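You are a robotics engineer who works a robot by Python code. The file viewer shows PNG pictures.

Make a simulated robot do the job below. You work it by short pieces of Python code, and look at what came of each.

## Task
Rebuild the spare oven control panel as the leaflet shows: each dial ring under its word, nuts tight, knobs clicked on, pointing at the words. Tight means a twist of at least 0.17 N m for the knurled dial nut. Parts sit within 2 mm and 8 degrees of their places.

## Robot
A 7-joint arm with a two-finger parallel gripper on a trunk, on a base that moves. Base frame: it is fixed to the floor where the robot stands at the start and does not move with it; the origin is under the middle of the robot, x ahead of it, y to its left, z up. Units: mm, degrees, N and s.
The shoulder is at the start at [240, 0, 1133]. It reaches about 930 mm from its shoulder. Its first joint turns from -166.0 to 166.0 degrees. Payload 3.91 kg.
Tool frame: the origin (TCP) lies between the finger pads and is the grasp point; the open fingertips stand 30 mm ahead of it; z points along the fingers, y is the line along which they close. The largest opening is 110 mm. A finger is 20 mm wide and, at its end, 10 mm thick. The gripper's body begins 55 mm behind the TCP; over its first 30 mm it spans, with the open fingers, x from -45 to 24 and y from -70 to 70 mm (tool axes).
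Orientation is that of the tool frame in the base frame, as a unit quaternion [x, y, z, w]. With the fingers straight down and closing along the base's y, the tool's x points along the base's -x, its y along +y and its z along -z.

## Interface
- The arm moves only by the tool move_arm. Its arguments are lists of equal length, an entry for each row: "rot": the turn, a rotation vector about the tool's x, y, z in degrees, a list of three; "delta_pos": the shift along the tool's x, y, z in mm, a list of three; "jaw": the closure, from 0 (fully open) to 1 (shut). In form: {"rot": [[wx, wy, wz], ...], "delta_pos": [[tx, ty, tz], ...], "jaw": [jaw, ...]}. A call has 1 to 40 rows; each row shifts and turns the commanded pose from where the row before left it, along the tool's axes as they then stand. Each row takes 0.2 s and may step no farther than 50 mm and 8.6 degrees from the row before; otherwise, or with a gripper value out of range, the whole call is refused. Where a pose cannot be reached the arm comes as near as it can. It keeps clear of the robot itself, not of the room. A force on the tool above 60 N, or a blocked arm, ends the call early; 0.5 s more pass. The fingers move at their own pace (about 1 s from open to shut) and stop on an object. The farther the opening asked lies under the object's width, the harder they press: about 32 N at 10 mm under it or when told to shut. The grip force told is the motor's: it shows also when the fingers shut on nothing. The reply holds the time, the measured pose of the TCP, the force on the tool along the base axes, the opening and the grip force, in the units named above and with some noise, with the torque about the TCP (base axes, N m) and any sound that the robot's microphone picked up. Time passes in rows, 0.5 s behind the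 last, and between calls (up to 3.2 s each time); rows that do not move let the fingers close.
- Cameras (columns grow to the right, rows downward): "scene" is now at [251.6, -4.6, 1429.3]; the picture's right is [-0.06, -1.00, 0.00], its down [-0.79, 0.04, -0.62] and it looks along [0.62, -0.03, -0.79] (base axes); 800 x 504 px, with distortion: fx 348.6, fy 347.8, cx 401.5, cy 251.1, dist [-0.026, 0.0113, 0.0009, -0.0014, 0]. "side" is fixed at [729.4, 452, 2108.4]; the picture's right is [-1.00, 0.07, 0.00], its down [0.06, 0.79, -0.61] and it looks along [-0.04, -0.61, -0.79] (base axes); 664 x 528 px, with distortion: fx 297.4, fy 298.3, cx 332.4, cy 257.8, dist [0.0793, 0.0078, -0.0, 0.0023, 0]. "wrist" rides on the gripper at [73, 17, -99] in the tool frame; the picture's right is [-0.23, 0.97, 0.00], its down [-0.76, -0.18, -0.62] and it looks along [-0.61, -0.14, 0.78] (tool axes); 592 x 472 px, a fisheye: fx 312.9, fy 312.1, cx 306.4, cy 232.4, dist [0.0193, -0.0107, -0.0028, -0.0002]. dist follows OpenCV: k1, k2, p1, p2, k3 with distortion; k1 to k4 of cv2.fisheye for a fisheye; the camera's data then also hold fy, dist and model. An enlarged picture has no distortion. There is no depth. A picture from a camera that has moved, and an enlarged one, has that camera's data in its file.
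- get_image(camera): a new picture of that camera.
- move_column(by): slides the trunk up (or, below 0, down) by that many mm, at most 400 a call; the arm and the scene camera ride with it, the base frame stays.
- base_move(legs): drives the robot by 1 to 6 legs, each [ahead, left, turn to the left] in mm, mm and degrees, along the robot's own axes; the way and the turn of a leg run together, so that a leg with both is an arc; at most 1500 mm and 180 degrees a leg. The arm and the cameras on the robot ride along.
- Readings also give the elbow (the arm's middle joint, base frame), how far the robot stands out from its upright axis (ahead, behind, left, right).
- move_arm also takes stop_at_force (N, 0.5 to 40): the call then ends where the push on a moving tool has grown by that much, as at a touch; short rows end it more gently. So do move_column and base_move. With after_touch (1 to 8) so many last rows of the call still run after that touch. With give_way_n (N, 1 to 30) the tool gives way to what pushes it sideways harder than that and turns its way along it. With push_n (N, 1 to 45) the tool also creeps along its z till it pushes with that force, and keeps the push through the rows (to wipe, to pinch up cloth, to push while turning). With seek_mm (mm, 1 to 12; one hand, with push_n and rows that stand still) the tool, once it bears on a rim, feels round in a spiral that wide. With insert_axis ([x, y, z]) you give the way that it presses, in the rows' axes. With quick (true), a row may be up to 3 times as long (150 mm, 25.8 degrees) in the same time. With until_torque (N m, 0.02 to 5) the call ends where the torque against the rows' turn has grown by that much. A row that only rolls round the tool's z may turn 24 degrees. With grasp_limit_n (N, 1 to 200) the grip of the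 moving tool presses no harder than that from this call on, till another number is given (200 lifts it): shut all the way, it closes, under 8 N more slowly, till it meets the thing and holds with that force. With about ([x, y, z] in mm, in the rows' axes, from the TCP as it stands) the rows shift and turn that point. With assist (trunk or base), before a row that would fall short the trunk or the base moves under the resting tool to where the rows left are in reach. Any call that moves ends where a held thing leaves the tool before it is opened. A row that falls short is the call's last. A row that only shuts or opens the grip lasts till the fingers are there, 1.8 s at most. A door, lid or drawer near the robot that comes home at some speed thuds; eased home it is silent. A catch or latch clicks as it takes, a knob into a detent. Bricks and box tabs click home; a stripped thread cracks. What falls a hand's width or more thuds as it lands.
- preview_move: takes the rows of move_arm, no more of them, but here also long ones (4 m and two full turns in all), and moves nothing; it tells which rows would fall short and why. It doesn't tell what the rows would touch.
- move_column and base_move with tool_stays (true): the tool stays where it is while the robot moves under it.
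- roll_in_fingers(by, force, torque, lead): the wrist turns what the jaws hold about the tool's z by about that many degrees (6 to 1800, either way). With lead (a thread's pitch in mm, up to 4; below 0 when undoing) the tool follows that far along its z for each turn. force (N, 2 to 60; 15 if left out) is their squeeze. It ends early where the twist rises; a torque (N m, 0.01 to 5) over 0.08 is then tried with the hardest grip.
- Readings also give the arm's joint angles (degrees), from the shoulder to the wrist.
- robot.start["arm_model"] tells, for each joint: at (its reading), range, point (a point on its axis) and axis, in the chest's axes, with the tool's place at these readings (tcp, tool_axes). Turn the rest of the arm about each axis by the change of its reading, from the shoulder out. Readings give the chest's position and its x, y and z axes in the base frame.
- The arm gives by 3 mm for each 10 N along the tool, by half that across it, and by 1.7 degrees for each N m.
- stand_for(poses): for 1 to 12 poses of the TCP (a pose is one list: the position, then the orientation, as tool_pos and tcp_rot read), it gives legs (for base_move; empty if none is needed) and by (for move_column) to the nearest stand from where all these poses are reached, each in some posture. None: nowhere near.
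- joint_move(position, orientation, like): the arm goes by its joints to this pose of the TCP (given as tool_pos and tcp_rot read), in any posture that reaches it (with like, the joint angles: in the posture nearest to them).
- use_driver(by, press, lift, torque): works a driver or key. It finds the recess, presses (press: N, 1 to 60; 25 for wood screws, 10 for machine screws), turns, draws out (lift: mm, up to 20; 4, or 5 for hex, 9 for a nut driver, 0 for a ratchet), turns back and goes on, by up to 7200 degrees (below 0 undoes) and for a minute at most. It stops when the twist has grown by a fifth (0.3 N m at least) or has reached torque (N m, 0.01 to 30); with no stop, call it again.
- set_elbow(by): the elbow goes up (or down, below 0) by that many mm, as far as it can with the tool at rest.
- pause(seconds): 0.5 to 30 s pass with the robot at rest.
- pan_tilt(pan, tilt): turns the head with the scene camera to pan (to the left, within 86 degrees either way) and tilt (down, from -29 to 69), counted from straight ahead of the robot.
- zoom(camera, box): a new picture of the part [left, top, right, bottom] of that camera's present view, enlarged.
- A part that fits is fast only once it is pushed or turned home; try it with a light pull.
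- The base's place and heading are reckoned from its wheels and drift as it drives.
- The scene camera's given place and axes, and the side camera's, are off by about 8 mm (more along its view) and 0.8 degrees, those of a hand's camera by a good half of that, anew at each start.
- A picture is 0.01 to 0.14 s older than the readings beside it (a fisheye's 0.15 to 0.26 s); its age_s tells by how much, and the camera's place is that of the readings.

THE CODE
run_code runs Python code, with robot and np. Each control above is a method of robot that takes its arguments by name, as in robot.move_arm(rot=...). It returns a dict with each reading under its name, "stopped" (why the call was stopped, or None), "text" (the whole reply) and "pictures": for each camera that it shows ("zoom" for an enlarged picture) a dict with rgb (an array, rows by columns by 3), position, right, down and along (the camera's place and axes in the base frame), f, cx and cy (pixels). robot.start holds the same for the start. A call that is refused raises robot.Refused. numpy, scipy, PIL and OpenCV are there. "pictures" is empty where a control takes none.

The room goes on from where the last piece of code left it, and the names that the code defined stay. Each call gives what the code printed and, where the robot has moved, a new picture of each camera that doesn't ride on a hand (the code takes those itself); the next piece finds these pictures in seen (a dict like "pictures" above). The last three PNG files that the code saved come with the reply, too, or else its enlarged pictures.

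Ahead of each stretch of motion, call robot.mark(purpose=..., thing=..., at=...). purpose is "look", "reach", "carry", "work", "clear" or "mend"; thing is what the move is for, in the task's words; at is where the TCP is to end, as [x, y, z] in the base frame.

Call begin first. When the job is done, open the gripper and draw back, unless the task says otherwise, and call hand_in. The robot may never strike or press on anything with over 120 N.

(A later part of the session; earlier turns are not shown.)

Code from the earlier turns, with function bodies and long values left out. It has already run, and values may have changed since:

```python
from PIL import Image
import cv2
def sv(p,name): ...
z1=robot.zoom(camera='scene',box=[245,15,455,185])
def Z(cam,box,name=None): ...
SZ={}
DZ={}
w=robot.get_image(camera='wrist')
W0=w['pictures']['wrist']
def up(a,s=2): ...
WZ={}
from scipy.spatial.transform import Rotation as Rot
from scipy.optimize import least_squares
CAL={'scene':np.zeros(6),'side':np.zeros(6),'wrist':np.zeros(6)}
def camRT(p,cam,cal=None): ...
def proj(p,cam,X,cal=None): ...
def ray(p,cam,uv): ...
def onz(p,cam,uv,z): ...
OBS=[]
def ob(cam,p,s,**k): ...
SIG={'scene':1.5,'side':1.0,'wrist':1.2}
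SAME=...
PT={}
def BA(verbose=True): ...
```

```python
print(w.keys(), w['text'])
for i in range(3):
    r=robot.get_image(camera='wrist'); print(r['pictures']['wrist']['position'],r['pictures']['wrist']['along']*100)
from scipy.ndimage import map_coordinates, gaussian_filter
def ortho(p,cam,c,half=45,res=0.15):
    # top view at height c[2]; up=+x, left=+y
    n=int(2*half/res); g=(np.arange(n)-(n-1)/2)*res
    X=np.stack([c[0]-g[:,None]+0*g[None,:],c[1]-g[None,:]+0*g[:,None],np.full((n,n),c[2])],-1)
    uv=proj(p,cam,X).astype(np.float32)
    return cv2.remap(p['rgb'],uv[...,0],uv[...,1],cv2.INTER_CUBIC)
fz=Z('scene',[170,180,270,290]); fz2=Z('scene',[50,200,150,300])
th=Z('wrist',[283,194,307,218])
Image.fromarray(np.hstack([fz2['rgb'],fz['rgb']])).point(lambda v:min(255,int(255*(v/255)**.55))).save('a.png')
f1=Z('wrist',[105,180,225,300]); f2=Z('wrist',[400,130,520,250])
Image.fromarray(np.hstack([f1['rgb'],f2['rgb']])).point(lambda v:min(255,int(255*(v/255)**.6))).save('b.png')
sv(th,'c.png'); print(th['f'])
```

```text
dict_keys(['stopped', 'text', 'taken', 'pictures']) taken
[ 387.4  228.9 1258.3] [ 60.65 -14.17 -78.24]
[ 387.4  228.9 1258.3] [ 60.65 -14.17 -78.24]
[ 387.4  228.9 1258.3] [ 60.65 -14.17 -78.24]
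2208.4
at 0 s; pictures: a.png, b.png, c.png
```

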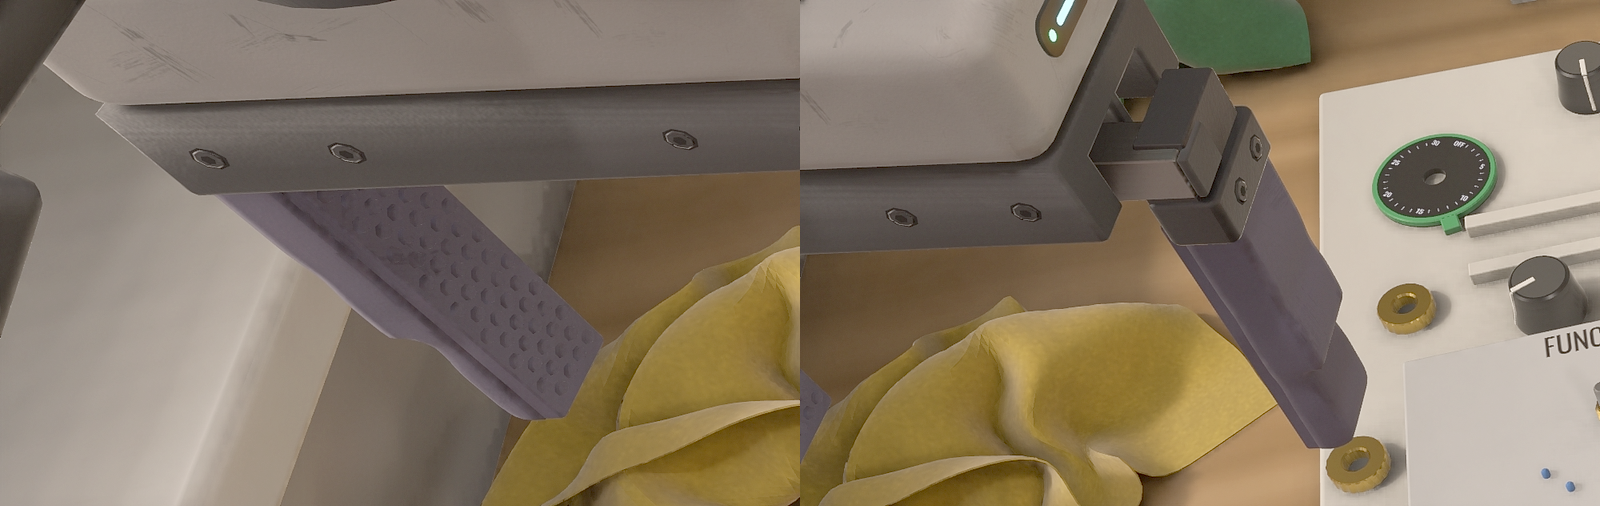

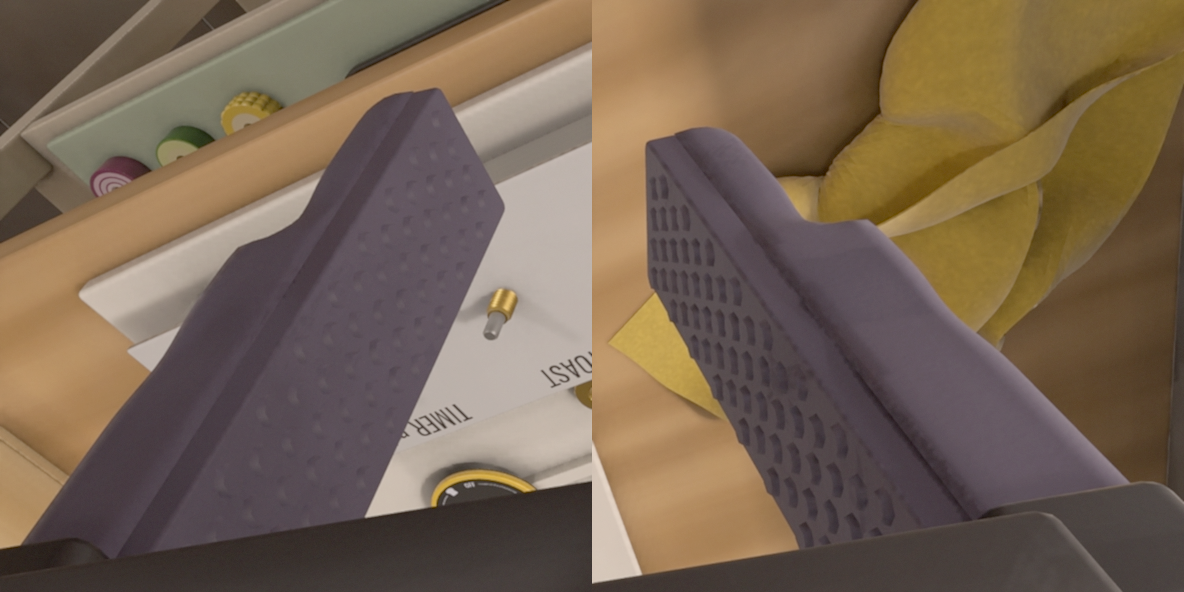

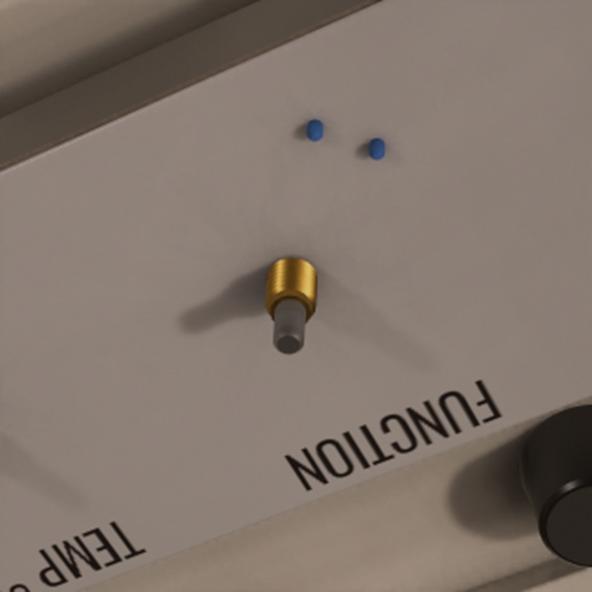

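```python
st=robot.start
T0=(Rot.from_quat(st['tcp_rot']).as_matrix(),np.array(st['tool_pos']))
print(st['tcp_rot'],st['tool_pos'])
def totool(X,T): return (X-T[1])@T[0]
def ontool(p,cam,uv,T,ax,val):
    t,d=ray(p,cam,uv); t=totool(t,T); d=d@T[0]; return t+d*(val-t[ax])/d[ax]
print('cam in tool',totool(W0['position'],T0), (np.array([W0['right'],W0['down'],W0['along']])@T0[0]).round(4).tolist())
for p,uv,y in [(f2,(55,141),55),(f2,(57,280),55),(f1,(438,89),-55),(f1,(505,207),-55),(f1,(118,555),-55),(f1,(365,517),-55),(f2,(207,548),55),(f2,(333,530),55)]:
    print(uv,ontool(p,'wrist',uv,T0,1,y))
for uv in [(602,337),(566,417)]: print(uv,ontool(fz2,'scene',uv,T0,1,55))
print('outline')
for uv in [(85,132),(112,127),(135,131),(185,180),(213,220),(277,221),(330,275),(370,322),(470,420),(530,482)]: print(uv,ontool(f2,'wrist',uv,T0,0,10))
g1=Z('wrist',[85,275,185,365]); g2=Z('wrist',[370,225,500,335])
Image.fromarray(np.hstack([g1['rgb'],g2['rgb']])).point(lambda v:min(255,int(255*(v/255)**.45))).save('a.png')
def circ(p,cam,c,r,z=None,sign=1,w=2.0,arc=(0,360),ch=None,it=3,fixr=False):
    # horizontal circle edge; sign=+1: brighter outside
    im=p['rgb'].astype(float); g=im.max(2) if ch is None else im@np.array(ch,float)
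    g=gaussian_filter(g,0.8); c=np.array(c,float)
    if z is not None: c[2]=z
    for k in range(it):
        A=np.radians(np.arange(arc[0],arc[1],3.)); rr=r+np.linspace(-w,w,81)
        X=c+np.stack([np.cos(A)[:,None]*rr,np.sin(A)[:,None]*rr,0*A[:,None]*rr],-1)
        uv=proj(p,cam,X); ok=((uv[...,0]>1)&(uv[...,0]<g.shape[1]-2)&(uv[...,1]>1)&(uv[...,1]<g.shape[0]-2)).all(1)
        v=map_coordinates(g,[uv[...,1],uv[...,0]],order=3,mode='nearest'); d=sign*np.gradient(v,axis=1)
        j=d.argmax(1); s=d.max(1); ok&=(s>0.3*np.median(s[ok]))&(j>0)&(j<80)
        P=X[np.arange(len(A)),j][ok][:,:2]
        so=least_squares(lambda x:np.linalg.norm(P-x[:2],axis=1)-(r if fixr else x[2]),[c[0],c[1],r],loss='cauchy',f_scale=0.1)
        c[:2]=so.x[:2]
        if not fixr: r=so.x[2]
        w=max(0.6,w*0.6)
    return c,r,np.median(np.abs(so.fun)),len(P)
for n,ps,pd in [('G','L','B'),('R','M','B'),('B','M','A'),('Y','R','A')]:
    print(n,circ(SZ[ps],'scene',PT[n],27,w=1.8),circ(DZ[pd],'side',PT[n],27,w=1.8))
ims=[ortho(SZ[ps],'scene',PT[n],40,0.2) for n,ps in [('G','L'),('R','M'),('B','M'),('Y','R')]]
ims2=[ortho(DZ[ps],'side',PT[n],40,0.2) for n,ps in [('G','B'),('R','B'),('B','A'),('Y','A')]]
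Image.fromarray(np.vstack([np.hstack(ims),np.hstack(ims2)])).save('b.png')
ims=[ortho(DZ[ps],'side',PT[n],20,0.1) for n,ps in [('k1','B'),('k2','B'),('k3','A'),('k4','A')]]
ims2=[ortho(WZ['B'],'wrist',PT['n1'],20,.1),ortho(SZ['L'],'scene',PT['n2'],20,.1),ortho(SZ['L'],'scene',PT['k1'],20,.1),ortho(SZ['PL'],'scene',PT['s1']-[0,0,12],20,.1)]
Image.fromarray(np.vstack([np.hstack(ims),np.hstack(ims2)])).save('c.png')
```

```text
[0.001, 1.0, 0.0, 0.0] [459.0, 212.4, 1158.1]
cam in tool [  71.63   16.36 -100.2 ] [[-0.2252, 0.9743, 0.0004], [-0.7624, -0.1759, -0.6228], [-0.6068, -0.1405, 0.7824]]
(55, 141) [ 2.07 55.   47.19]
(57, 280) [-19.76  55.    46.89]
(438, 89) [ 13.95 -55.    19.69]
(505, 207) [ -3.86 -55.    20.1 ]
(118, 555) [ 16.48 -55.   -48.83]
(365, 517) [ -4.11 -55.   -29.03]
(207, 548) [-20.17  55.   -12.46]
(333, 530) [  2.42  55.   -34.72]
(602, 337) [-13.64  55.    34.28]
(566, 417) [ 5.64 55.   35.38]
outline
(85, 132) [10.   54.33 30.88]
(112, 127) [10.   57.46 30.67]
(135, 131) [10.   59.39 28.25]
(185, 180) [10.   60.05 13.67]
(213, 220) [10.   59.44  4.02]
(277, 221) [10.   64.58  1.35]
(330, 275) [10.   64.62 -9.95]
(370, 322) [ 10.    64.23 -18.25]
(470, 420) [ 10.    64.56 -32.91]
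(530, 482) [ 10.    64.55 -40.45]
G (array([794.7 , 268.84, 854.24]), np.float64(27.176388007687347), np.float64(0.0167354752149258), 120) (array([794.51, 268.43, 854.24]), np.float64(27.171732859766408), np.float64(0.01726361358174522), 120)
R (array([776.19, 111.89, 862.66]), np.float64(27.150988740817414), np.float64(0.017375332765313445), 120) (array([776.22, 111.45, 862.66]), np.float64(27.1600350285569), np.float64(0.02926256157115148), 119)
B (array([858.77,  26.85, 854.23]), np.float64(27.173090880706994), np.float64(0.029700818910473714), 120) (array([858.59,  26.36, 854.23]), np.float64(27.169922741110803), np.float64(0.018418781241456017), 120)
Y (array([809.64, -95.  , 862.65]), np.float64(27.152831992560827), np.float64(0.018287770580407425), 120) (array([809.74, -95.51, 862.65]), np.float64(27.147205862808544), np.float64(0.031056954533877246), 120)
at 0 s; pictures: a.png, b.png, c.png
```

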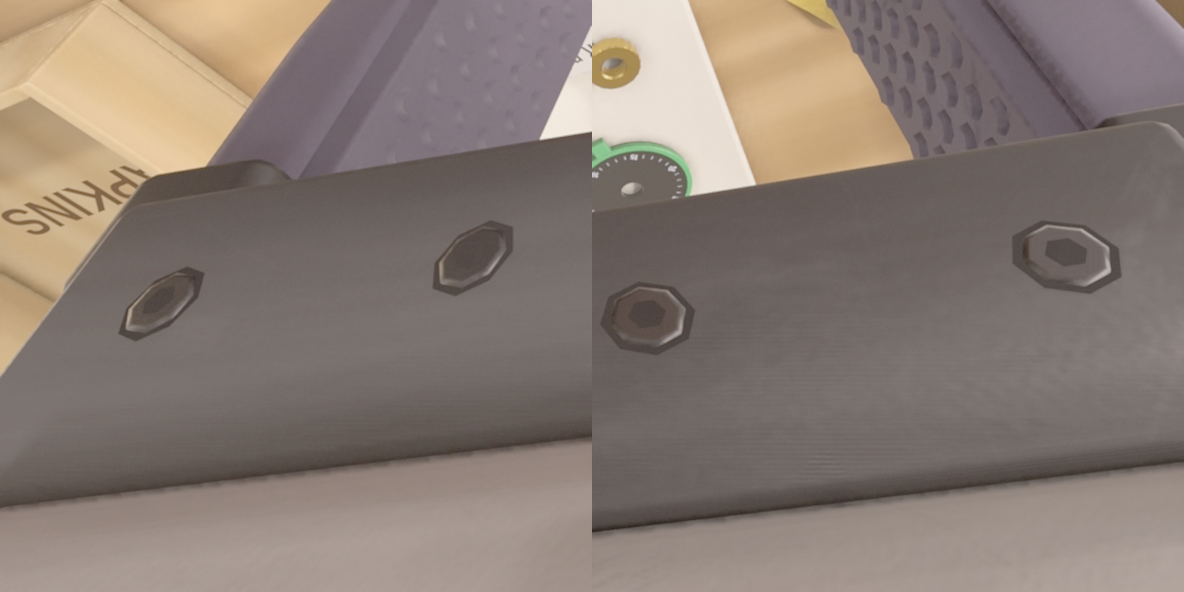

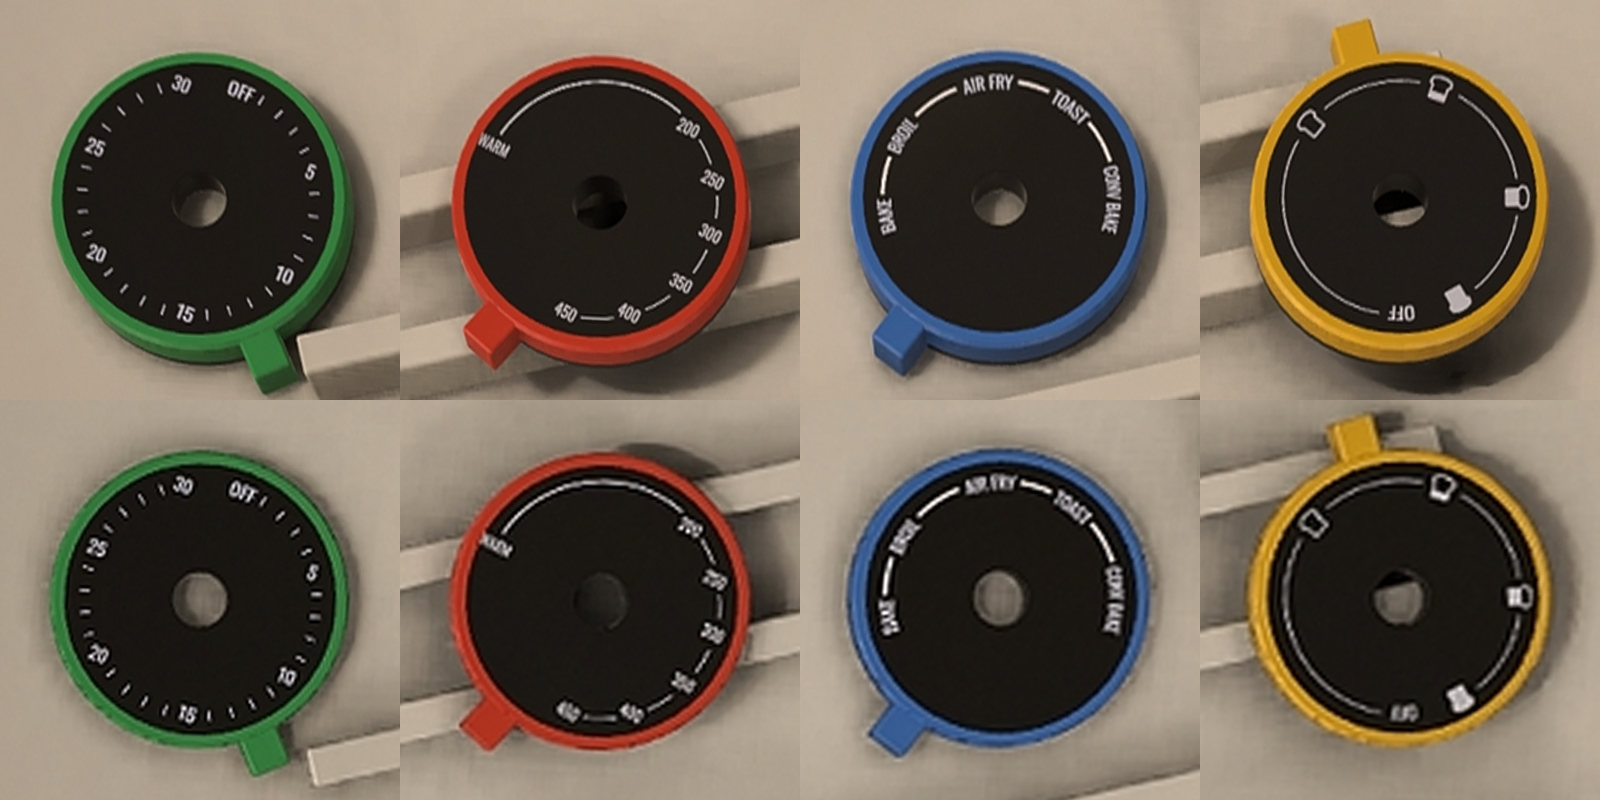

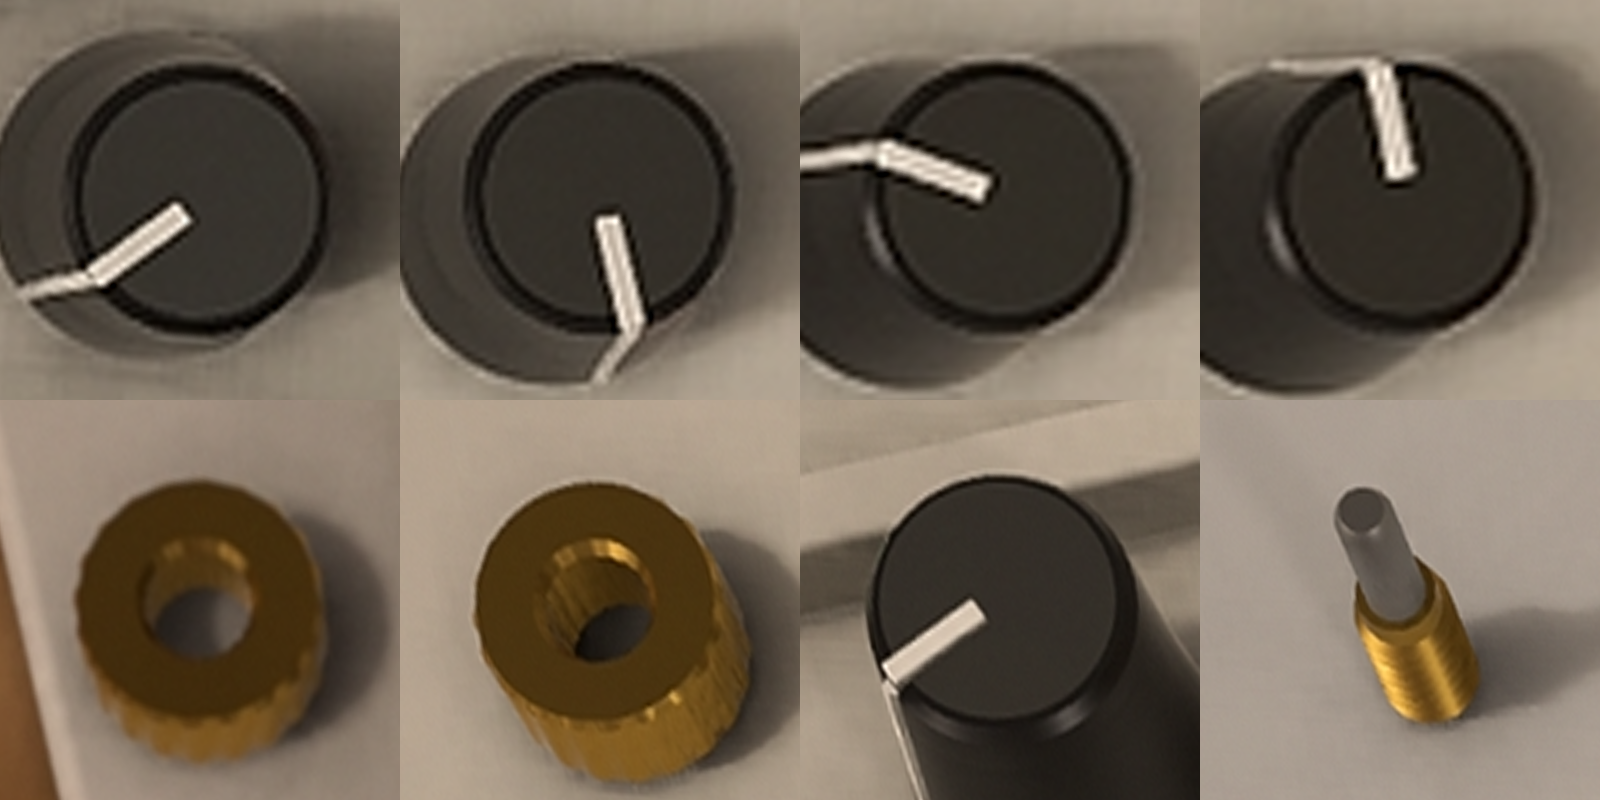

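```python
am=st['arm_model']
Rt0=Rot.from_matrix(np.array(am['tool_axes']).T).as_matrix()
camRT(W0,'wrist'); M_R=Rt0.T@W0['_R']; M_t=np.array([72.6,16.6,-99.4])
def toolT(p):
    camRT(p,'wrist'); R=p['_R']@M_R.T; return R,np.array(p['position'])-R@M_t
T0=toolT(W0); print(T0)
# tool-frame observations: (cam,pic,T,name,uv)
TOBS=[('wrist',f2,T0,'fPn',(55,141)),('wrist',f2,T0,'fPf',(56,280)),('wrist',f1,T0,'fMn',(438,88)),('wrist',f1,T0,'fMf',(506,207)),
 ('scene',fz2,T0,'fPf',(603,337)),('scene',fz2,T0,'fPn',(566,418)),
 ('wrist',g1,T0,'w1',(161,303)),('wrist',g1,T0,'w2',(473,258)),('wrist',g2,T0,'w3',(55,318)),('wrist',g2,T0,'w4',(475,257)),
 ('scene',fz,T0,'w1',(225.5,212)),('scene',fz,T0,'w2',(101,217)),('scene',fz2,T0,'w2',(679,139)),('scene',fz2,T0,'w3',(346,153)),('scene',fz2,T0,'w4',(209.5,158))]
TP0=np.array([10,55,30,22,-63,55,28.]); TPS=np.array([.5,.2,.4,3,5,5,5]); TP=TP0.copy()
def tpts(t):
    a,b,c,x,z,y1,y2=t
    return dict(fPn=(a,b,c),fPf=(-a,b,c),fMn=(a,-b,c),fMf=(-a,-b,c),w1=(x,-y1,z),w2=(x,-y2,z),w3=(x,y2,z),w4=(x,y1,z))
def BA(verbose=True):
    global TP
    names=sorted({o[2] for o in OBS}); ix={n:i for i,n in enumerate(names)}
    X0=[]
    for n in names:
        if n in PT: X0.append(PT[n]); continue
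        o=[o for o in OBS if o[2]==n][0]; X0.append(onz(o[1],o[0],o[3],860))
    cams=['scene','side','wrist']; K=25
    x0=np.r_[np.concatenate([CAL[c] for c in cams]),TP,np.ravel(X0)]
    pri=np.r_[[6,6,10,.6,.6,.6]*2,[3.5,3.5,5,.4,.4,.4]]
    def F(x):
        cal={c:x[6*i:6*i+6] for i,c in enumerate(cams)}; X=x[K:].reshape(-1,3); tp=tpts(x[18:K])
        r=[(proj(p,c,X[ix[n]],cal)-uv)/SIG[c] for c,p,n,uv in OBS]
        r+=[(proj(p,c,T[0]@np.array(tp[n])+T[1],cal)-uv)/2.5 for c,p,T,n,uv in TOBS]
        r.append(x[:18]/pri); r.append((x[18:K]-TP0)/TPS)
        for g in SAME:
            z=X[[ix[n] for n in g if n in ix],2]; r.append((z-z.mean())/0.1)
        return np.concatenate(r)
    s=least_squares(F,x0,loss='soft_l1',f_scale=2)
    C=np.linalg.inv(s.jac.T@s.jac); sd=np.sqrt(np.diag(C)); TP=s.x[18:K]; print('TP',TP)
    for i,c in enumerate(cams): CAL[c]=s.x[6*i:6*i+6]; print(c,CAL[c],sd[6*i:6*i+6])
    for n in names:
        PT[n]=s.x[K+3*ix[n]:K+3+3*ix[n]]
        if verbose: print(n,PT[n],sd[K+3*ix[n]:K+3+3*ix[n]])
    r=s.fun[:2*(len(OBS)+len(TOBS))].reshape(-1,2); print('rms',np.sqrt((r**2).mean()))
    for o,e in zip(OBS+TOBS,r):
        if np.linalg.norm(e)>1.5: print('big',o[0],o[-2],e)
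BA()
```

```text
(array([[-1., -0.,  0.],
       [-0.,  1., -0.],
       [ 0., -0., -1.]]), array([ 460.01,  212.32, 1158.9 ]))
TP [  9.66  55.12  29.98  23.   -62.97  45.49  24.94]
scene [-9.83  6.75  6.74 -0.45 -0.61 -0.12] [1.64 1.17 2.05 0.16 0.12 0.1 ]
side [-1.47  1.2   7.46 -0.34  0.22  0.03] [4.84 4.81 6.17 0.22 0.22 0.16]
wrist [ 4.98  1.69 -0.88 -0.13 -0.45  0.05] [0.27 0.51 0.7  0.16 0.11 0.09]
B [854.48  32.9  857.58] [3.23 1.81 2.94]
G [792.19 272.56 857.59] [2.77 0.91 2.94]
R [773.89 117.42 865.84] [2.63 1.2  2.8 ]
Y [805.6  -87.27 865.83] [2.93 2.54 2.8 ]
b1 [594.   182.41 894.75] [1.43 0.65 2.41]
b2 [587.36 171.99 894.76] [1.39 0.69 2.41]
cFL [653.1  249.64 892.53] [1.82 0.67 2.51]
cFR [ 741.66 -146.46  892.53] [2.53 2.86 2.51]
cNL [557.31 227.98 892.53] [1.24 0.59 2.51]
g1 [ 649.43 -103.98  894.75] [1.9  2.48 2.41]
g2 [ 659.91 -110.55  894.74] [1.97 2.53 2.41]
k1 [709.72 205.94 876.78] [2.17 0.78 2.73]
k2 [851.72 204.52 876.78] [3.14 1.12 2.74]
k3 [880.44 -25.72 876.78] [3.4  2.2  2.74]
k4 [ 914.61 -103.81  876.78] [3.69 2.77 2.74]
n1 [627.29 274.42 861.15] [1.69 0.76 2.84]
n2 [710.58 269.99 861.14] [2.22 0.8  2.84]
n3 [892.64 114.48 861.16] [3.45 1.42 2.84]
n4 [743.96  -3.12 861.16] [2.47 1.9  2.84]
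r1 [603.61  87.41 894.75] [1.51 1.16 2.41]
r2 [603.03  75.07 894.75] [1.5  1.23 2.41]
s1 [619.09 159.24 916.25] [1.55 0.75 2.26]
s2 [636.91  79.86 916.25] [1.67 1.21 2.26]
s3 [654.9    0.54 916.25] [1.81 1.73 2.26]
s4 [672.83 -78.83 916.26] [2.   2.3  2.26]
y1 [622.24  -9.72 894.75] [1.68 1.8  2.41]
y2 [628.   -20.67 894.75] [1.72 1.88 2.41]
rms 0.3204037661487452
at 0 s; pictures: none, as the robot has not moved
```

```python
def Ry(psi): return Rot.from_euler('z',psi,degrees=True).as_matrix()@np.diag([-1.,1,-1])
def yawof(R): return np.degrees(np.arctan2(-R[1,0],-R[0,0]))
def wrap(a): return (a+180)%360-180
def tabang(p,cam,c,guess=None,rs=(32,35)):
    A=np.arange(0,360,.1); rr=np.linspace(rs[0],rs[1],8)
    X=c+np.stack([np.cos(np.radians(A))[:,None]*rr,np.sin(np.radians(A))[:,None]*rr,0*A[:,None]*rr],-1)
    uv=proj(p,cam,X); hsv=cv2.cvtColor(p['rgb'],cv2.COLOR_RGB2HSV)
    s=map_coordinates(hsv[...,1].astype(float),[uv[...,1],uv[...,0]],order=1)
    m=(s>125).mean(1)
    if guess is not None: m=m*(abs(wrap(A-guess))<20)
    return np.degrees(np.angle((m*np.exp(1j*np.radians(A))).sum())), m.sum()*.1
def ptrang(p,cam,c,rmax=11.5):
    im=ortho(p,cam,c,14,0.07); n=im.shape[0]; g=(np.arange(n)-(n-1)/2)*.07
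    x=-g[:,None]+0*g[None,:]; y=-g[None,:]+0*g[:,None]; v=im.min(2).astype(float); ins=np.hypot(x,y)<rmax
    m=ins&(v>(np.median(v[ins])+np.percentile(v[ins],99))/2)
    P=np.c_[x[m],y[m]]; mu=P.mean(0); e=np.linalg.svd(P-mu,full_matrices=False)[2][0]; e=e*np.sign(e@mu)
    return np.degrees(np.arctan2(mu[1],mu[0])),np.degrees(np.arctan2(e[1],e[0]))
for n,ps,pd in [('G','L','B'),('R','M','B'),('B','M','A'),('Y','R','A')]:
    c1=circ(SZ[ps],'scene',PT[n],27,w=1.8); c2=circ(DZ[pd],'side',PT[n],27,w=1.8)
    print(n,c1[0],c1[1],tabang(SZ[ps],'scene',c1[0]),tabang(DZ[pd],'side',c2[0]))
for n,ps in [('k1','B'),('k2','B'),('k3','A'),('k4','A')]: print(n,ptrang(DZ[ps],'side',PT[n]))
for s,c in zip(['s1','s2','s3','s4'],'bryg'):
    d=(PT[c+'1']+PT[c+'2'])/2-PT[s]; print(c,np.degrees(np.arctan2(d[1],d[0])),np.hypot(d[0],d[1]),np.linalg.norm(PT[c+'1']-PT[c+'2']))
d=PT['s1']-PT['s4']; print('up',np.degrees(np.arctan2(d[1],d[0]))-90)
lz=z1['pictures']['zoom']
print('leaflet foot',onz(lz,'scene',(219,489),848),onz(lz,'scene',(682,408),848))
def FK(q,chest):
    R=np.eye(3); t=np.zeros(3); pts=[]
    for i in range(7):
        a=np.array(am['axis'][i]); p=np.array(am['point'][i]); pts.append(R@p+t+chest)
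        Ri=Rot.from_rotvec(a/np.linalg.norm(a)*np.radians(q[i]-am['at'][i])).as_matrix()
        t=R@(p-Ri@p)+t; R=R@Ri
    return R@Rt0,R@np.array(am['tcp'])+t+chest,pts
def pose(p,psi): return [float(v) for v in p]+[float(v) for v in Rot.from_matrix(Ry(psi)).as_quat()]
P=[pose([*PT[n][:2],884],0) for n in ['B','G','Y','k2','k3','k4','n1','n3']]+[pose([*PT[n][:2],925],13) for n in ['s1','s4']]
print(robot.stand_for(poses=P))
for n in ['B','k4']:
  for psi in [0,90,-90]:
    d=T0[0].T@(np.r_[PT[n][:2],884]-T0[1])
    print(n,psi,robot.preview_move(rot=[[0,0,-psi]],delta_pos=[d.tolist()],jaw=[0]))
```

```text
G [792.52 272.9  857.59] 26.934539641174474 (np.float64(-155.91459950508283), np.float64(14.912500000000001)) (np.float64(-157.21140881195376), np.float64(10.850000000000001))
R [773.68 117.51 865.84] 26.901246192726315 (np.float64(164.62255777957785), np.float64(35.1375)) (np.float64(137.23827620380897), np.float64(14.7125))
B [855.16  33.09 857.58] 26.92231239390799 (np.float64(143.84657254161831), np.float64(13.3625)) (np.float64(141.67245500090567), np.float64(12.475000000000001))
Y [806.08 -87.41 865.83] 26.8936368450839 (np.float64(139.60327969639445), np.float64(41.2)) (np.float64(16.545895976680615), np.float64(18.5125))
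k1 (np.float64(125.83005182735882), np.float64(125.8414235676221))
k2 (np.float64(-164.65773156702832), np.float64(-166.65891310619767))
k3 (np.float64(65.66218307918558), np.float64(69.75145753674214))
k4 (np.float64(6.522051146121234), np.float64(11.546828014839392))
b 147.70622298836585 33.611821027585236 12.359850326943748
r 177.65033164185624 33.6138877613464 12.355724806529235
y -152.1468684371734 33.67791596250671 12.3739571913906
g -122.55705894602391 33.73414250862215 12.365355043589123
up 12.718938131066906
leaflet foot [931.34 258.74 848.  ] [1019.32 -146.81  848.  ]
{'stopped': None, 'text': 'legs: [[150.0, 0.0, 0.0]]\nby: 0.0', 'legs': [[150.0, 0.0, 0.0]], 'by': 0.0, 'pictures': {}}
B 0 {'stopped': None, 'text': 'every row is in reach', 'every row is in reach': '', 'pictures': {}}
B 90 {'stopped': None, 'text': 'every row is in reach', 'every row is in reach': '', 'pictures': {}}
B -90 {'stopped': None, 'text': 'would fall short: row 1 (row 1: joint 6, 7 at its end (1 is at the shoulder); short by 305.0 mm and 54.0 degrees; another posture of the arm reaches the last pose; with assist the robot looks for a place from which the rows are in reach)', 'would fall short': 'row 1 (row 1: joint 6, 7 at its end (1 is at the shoulder); short by 305.0 mm and 54.0 degrees; another posture of the arm reaches the last pose; with assist the robot looks for a place from which the rows are in reach)', 'pictures': {}}
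k4 0 {'stopped': None, 'text': 'every row is in reach', 'every row is in reach': '', 'pictures': {}}
k4 90 {'stopped': None, 'text': 'every row is in reach', 'every row is in reach': '', 'pictures': {}}
k4 -90 {'stopped': None, 'text': 'would fall short: row 1 (row 1: joint 7 at its end (1 is at the shoulder); short by 320.0 mm and 47.0 degrees; another posture of the arm reaches the last pose; with assist the robot looks for a place from which the rows are in reach)', 'would fall short': 'row 1 (row 1: joint 7 at its end (1 is at the shoulder); short by 320.0 mm and 47.0 degrees; another posture of the arm reaches the last pose; with assist the robot looks for a place from which the rows are in reach)', 'pictures': {}}
at 0 s; pictures: scene, side
```

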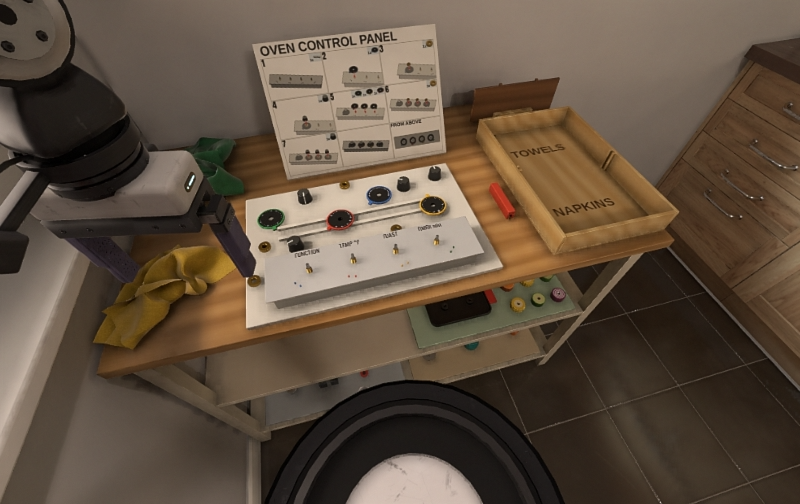

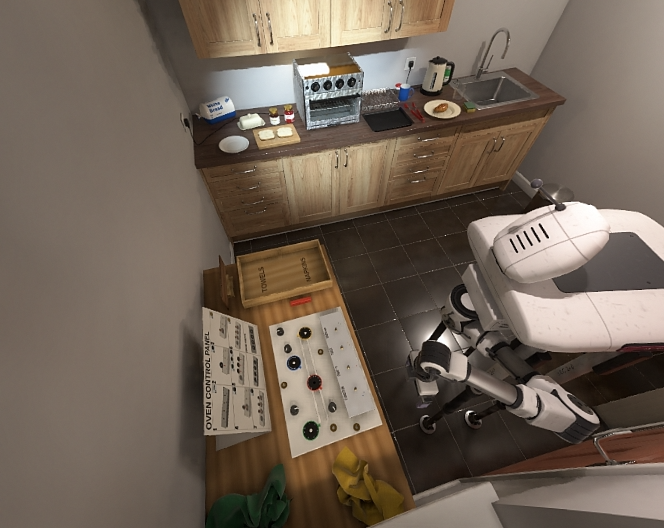

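```python
from scipy.spatial.transform import Slerp
S=dict(jaw=0.0,last=st); LOG=[]
def cur():
    p=robot.get_image(camera='wrist')['pictures']['wrist']; S['W']=p; S['T']=toolT(p); return S['T']
def J(wd): return float(np.clip(1-wd/110,0,1))
def rep(r,show=True):
    S['last']=r; T=cur(); LOG.append((r,T))
    if show:
        print('t',r.get('clock'),'stop',r['stopped'],'| pos',np.array(r['tool_pos']),'camT',T[1],'yaw %.2f'%yawof(T[0]),'tilt',np.degrees(T[0][:2,2]),'\n F',r['force'],'M',r['ft_torque'],'w',r['grip_width'],r['grip_force'],'q',r['joint angles'])
        ex=[l for l in r['text'].split('\n') if l.split(':')[0] not in ('clock','tool_pos','tcp_rot','force','ft_torque','grip_width','grip_force','joint angles','elbow','trunk travel left (down, up)','robot x, y, heading','stands out','chest position','chest axes','head pan, tilt')]
        if ex: print(' EXTRA',ex)
    return r
def rows(T,poses):
    R,t=T; rot=[];dp=[]
    for R2,t2 in poses:
        rot.append(np.degrees(Rot.from_matrix(R.T@R2).as_rotvec()).tolist()); dp.append((R.T@(t2-t)).tolist()); R,t=R2,t2
    return rot,dp
def curve(P,rad=30):
    P=[np.array(p,float) for p in P]; out=[P[0]]
    for i in range(1,len(P)-1):
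        a,b=P[i-1]-P[i],P[i+1]-P[i]; la,lb=np.linalg.norm(a),np.linalg.norm(b)
        A=P[i]+a*min(rad/la,.5); B=P[i]+b*min(rad/lb,.5)
        for s in np.linspace(0,1,12): out.append((1-s)**2*A+2*s*(1-s)*P[i]+s*s*B)
    out.append(P[-1]); out=np.array(out); L=np.r_[0,np.cumsum(np.linalg.norm(np.diff(out,axis=0),axis=1)+1e-9)]
    return out,L
def plan(P,psi,wd=None,v=40,rad=30,yr=(0,1),jr=(0,.7),T=None,nmin=2):
    T=T or S['T']; C,L=curve([T[1]]+list(P),rad); y0=yawof(T[0]); y0=y0+360*round((S.get('psi',0)-y0)/360)
    E=Rot.from_matrix(T[0]@Ry(y0).T).as_rotvec()
    for n in range(nmin,41):
        u=np.arange(1,n+1)/n; a=min(.5,2.5/n)
        s=np.where(u<a,u*u/(2*a),np.where(u>1-a,1-a-(1-u)**2/(2*a),u-a/2))/(1-a)
        ps=np.stack([np.interp(s*L[-1],L,C[:,k]) for k in range(3)],1)
        f=np.clip((s-yr[0])/(yr[1]-yr[0]),0,1)
        poses=[(Rot.from_rotvec(E*(1-si)).as_matrix()@Ry(y0+(psi-y0)*fi),p) for si,fi,p in zip(s,f,ps)]
        rot,dp=rows(T,poses)
        if np.linalg.norm(rot,axis=1).max()<8.5 and np.linalg.norm(dp,axis=1).max()<v: break
    else: raise Exception('too long')
    j1=S['jaw'] if wd is None else J(wd)
    jaw=(S['jaw']+(j1-S['jaw'])*np.clip((s-jr[0])/(jr[1]-jr[0]),0,1)).tolist()
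    return dict(rot=rot,delta_pos=dp,jaw=jaw)
def go(P,psi=None,wd=None,kw={},**k):
    psi=S.get('psi',0) if psi is None else psi
    a=plan(P,psi,wd,**k); r=robot.move_arm(**a,**kw); S['jaw']=a['jaw'][-1]; S['psi']=psi
    print('aim',np.array(P[-1]),psi,'rows',len(a['jaw'])); return rep(r)
def wpix(X,p=None):
    p=p or S['W']; R,t=camRT(p,'wrist'); q=(np.asarray(X,float)-t)@R
    th=np.arctan2(np.hypot(q[0],q[1]),q[2]); k=p['dist']; td=th*(1+k[0]*th**2+k[1]*th**4+k[2]*th**6+k[3]*th**8); h=np.hypot(q[0],q[1])
    return np.array([p['cx']+p['f']*td*q[0]/h,p['cy']+p['fy']*td*q[1]/h])
def wz(X,half):
    u,v=wpix(X); u=float(np.clip(u,half,592-half)); v=float(np.clip(v,half,472-half))
    return Z('wrist',[int(u-half),int(v-half),int(u+half),int(v+half)])
cur()
B=np.array([855.1,33.0,857.6])
robot.mark(purpose='reach',thing='blue FUNCTION dial ring',at=[855,33,884])
go([[835,42,985],[B[0],B[1],925]],-10,72,rad=120)
Image.fromarray(up(S['W']['rgb'])).save('a.png')
W1={n:wz(PT[n],h) for n,h in [('B',68),('R',70),('Y',70),('k3',45),('k4',45),('n3',45)]}
Image.fromarray(np.vstack([np.hstack([W1[n]['rgb'] for n in ['B','R','Y']]),np.hstack([W1[n]['rgb'] for n in ['k3','k4','n3']])])).save('b.png')
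```

```text
aim [855.1  33.  925. ] -10 rows 16
t 3.6 stop None | pos [856.   32.7 924.5] camT [854.76  33.73 923.22] yaw -10.17 tilt [-0.16 -0.01] 
 F [0.4, 0.4, 0.6] M [0.0, -0.02, 0.05] w 72.1 0.1 q [-39.9, 95.0, 97.3, 74.3, 82.9, 84.4, 156.4]
 EXTRA ["joints allow a turn about the tool's z of: [10.0, -340.0]"]
at 4 s; pictures: scene, side, a.png, b.png
```

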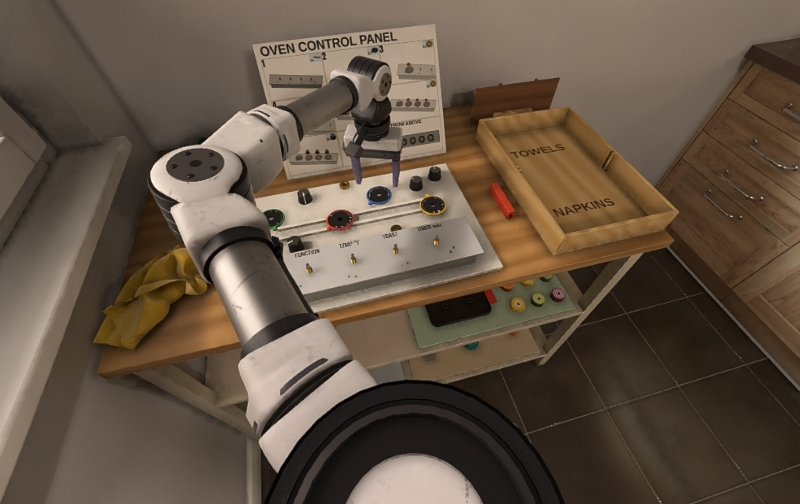

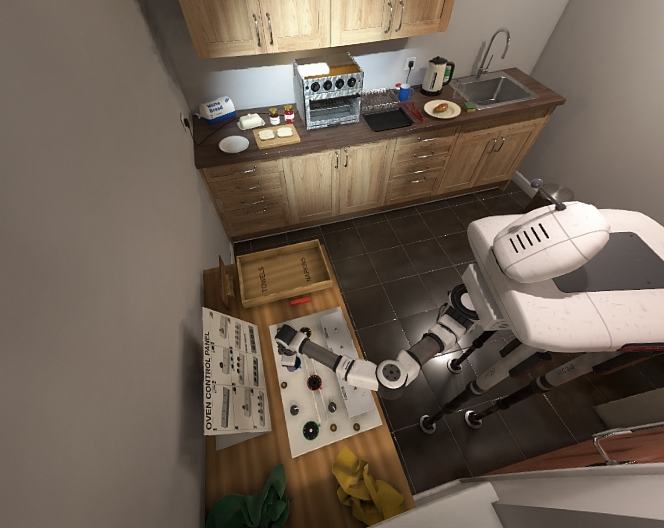

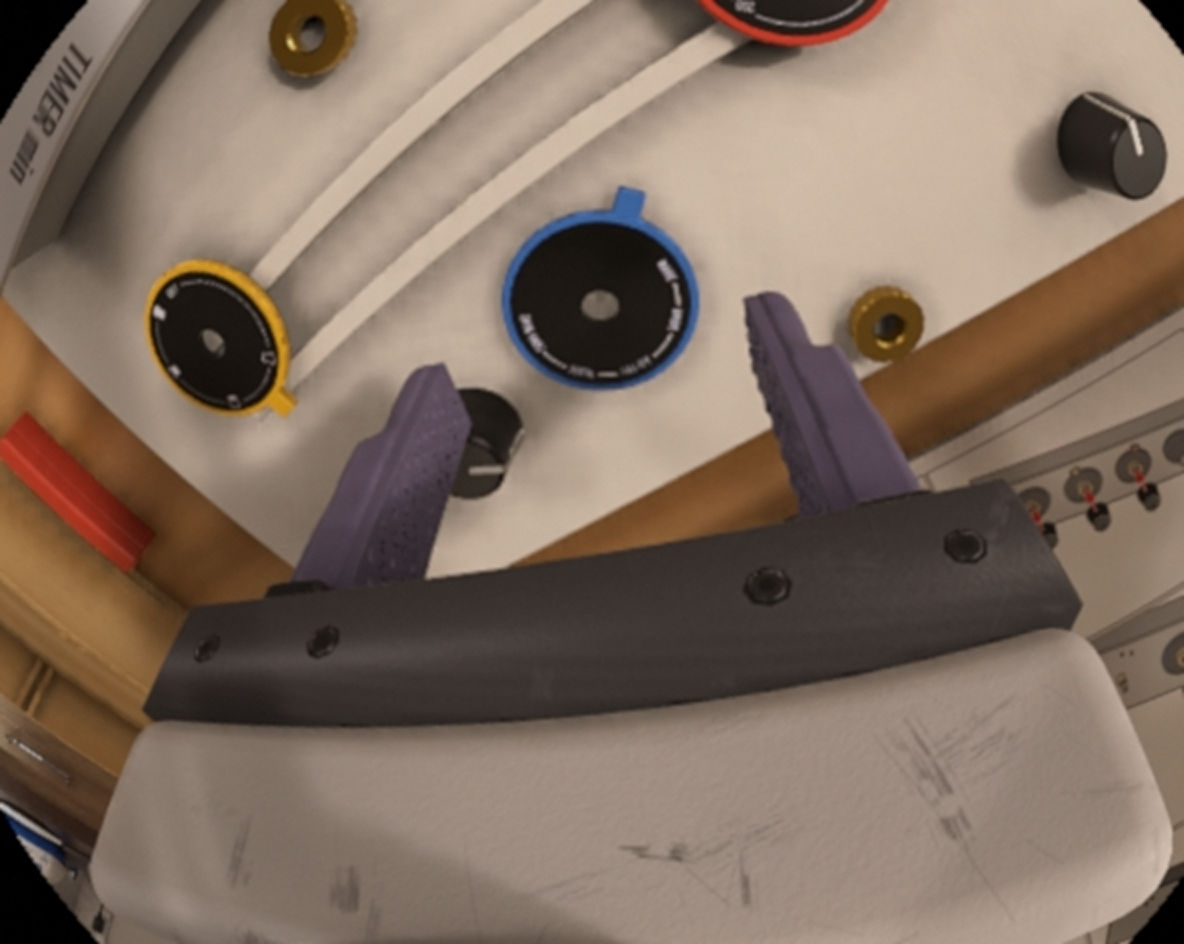

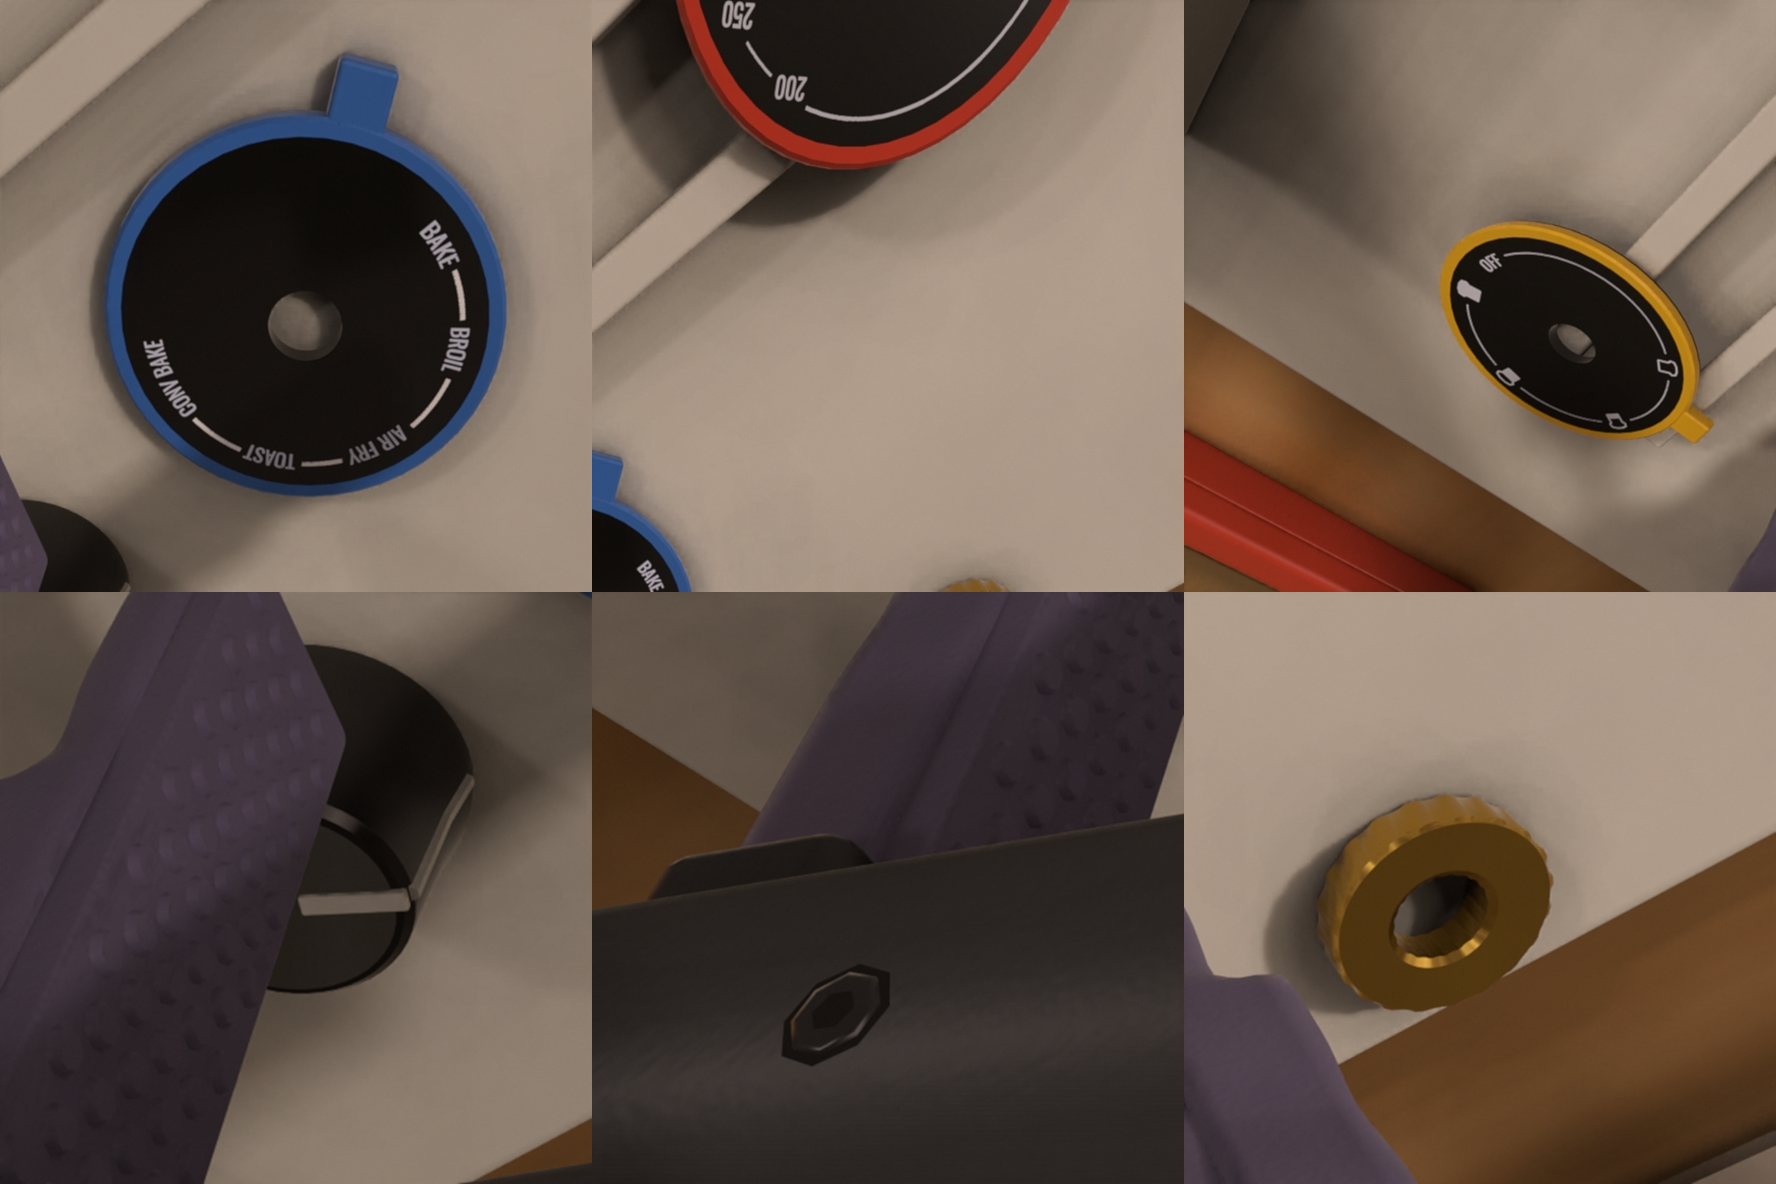

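```python
print(S['last']['text']); print(seen['scene']['position'],seen['scene']['along']*100)
def ringobs(p,cam,n,arc=(0,360),c0=None):
    c,r,e,k=circ(p,cam,PT[n] if c0 is None else c0,27,w=2.2,arc=arc,it=4); print(cam,n,c,'r %.3f e %.3f'%(r,e),k)
    return (cam,p,n,proj(p,cam,c))
OBS=[o for o in OBS if o[2] not in 'GRBY']
for n,ps,pd in [('G','L','B'),('R','M','B'),('B','M','A'),('Y','R','A')]:
    OBS+= [ringobs(SZ[ps],'scene',n),ringobs(DZ[pd],'side',n)]
OBS+=[ringobs(WZ['B'],'wrist','R',(60,300)),ringobs(WZ['B'],'wrist','G',(95,285))]
OBS+=[ringobs(W1['B'],'wrist','B',c0=onz(W1['B'],'wrist',(305,325),PT['B'][2])),ringobs(W1['Y'],'wrist','Y',c0=onz(W1['Y'],'wrist',(388,343),PT['Y'][2]))]
W1['n4']=wz(PT['n4'],45); W1['k2']=wz(PT['k2'],45)
T1=S['T']; sg=Z('scene',[335,125,425,195])
Image.fromarray(np.hstack([W1['n4']['rgb'],W1['k2']['rgb']])).save('a.png')
Image.fromarray(up(sg['rgb'])).point(lambda v:min(255,int(255*(v/255)**.6))).save('b.png')
for n,v in tpts(TP).items(): print(n,(proj(sg,'scene',T1[0]@np.array(v)+T1[1])+.5)*2-.5)
```

```text
clock: 3.6
tool_pos: [856.0, 32.7, 924.5]
tcp_rot: [0.088, 0.996, -0.002, -0.002]
force: [0.4, 0.4, 0.6]
ft_torque: [0.0, -0.02, 0.05]
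grip_width: 72.1
grip_force: 0.1
joint angles: [-39.9, 95.0, 97.3, 74.3, 82.9, 84.4, 156.4]
elbow: [537.9, 202.7, 1160.1]
joints allow a turn about the tool's z of: [10.0, -340.0]
trunk travel left (down, up): [-648.0, 34.0]
robot x, y, heading: [0.2, -2.4, 0.2]
stands out: [906.0, 340.0, 340.0, 340.0]
chest position: [139.9, 0.6, 1133.5]
chest axes: [[1.0, 0.0, -0.0001], [0.0, 1.0, 0.0001], [0.0001, -0.0001, 1.0]]
head pan, tilt: [-3.2, 51.9]
[ 251.5   -4.5 1429.8] [ 61.59  -3.48 -78.71]
scene G [792.52 272.9  857.59] r 26.934 e 0.016 120
side G [792.32 272.48 857.59] r 26.931 e 0.016 120
scene R [773.68 117.51 865.84] r 26.902 e 0.015 120
side R [773.62 117.01 865.84] r 26.902 e 0.029 118
scene B [855.16  33.09 857.58] r 26.922 e 0.016 120
side B [854.9   32.58 857.58] r 26.900 e 0.028 120
scene Y [806.08 -87.41 865.83] r 26.893 e 0.016 120
side Y [806.06 -87.87 865.83] r 26.863 e 0.030 120
wrist R [774.09 117.04 865.84] r 26.814 e 0.015 79
wrist G [792.97 272.5  857.59] r 26.867 e 0.015 64
wrist B [855.84  33.13 857.58] r 26.521 e 0.015 120
wrist Y [807.56 -84.93 865.83] r 26.298 e 0.030 120
fPn [411.57 849.66]
fPf [437.44 768.99]
fMn [1106.81  907.01]
fMf [1122.62  824.52]
w1 [1020.72  460.26]
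w2 [874.85 449.33]
w3 [523.83 423.03]
w4 [380.45 412.29]
at 4 s; pictures: a.png, b.png
```

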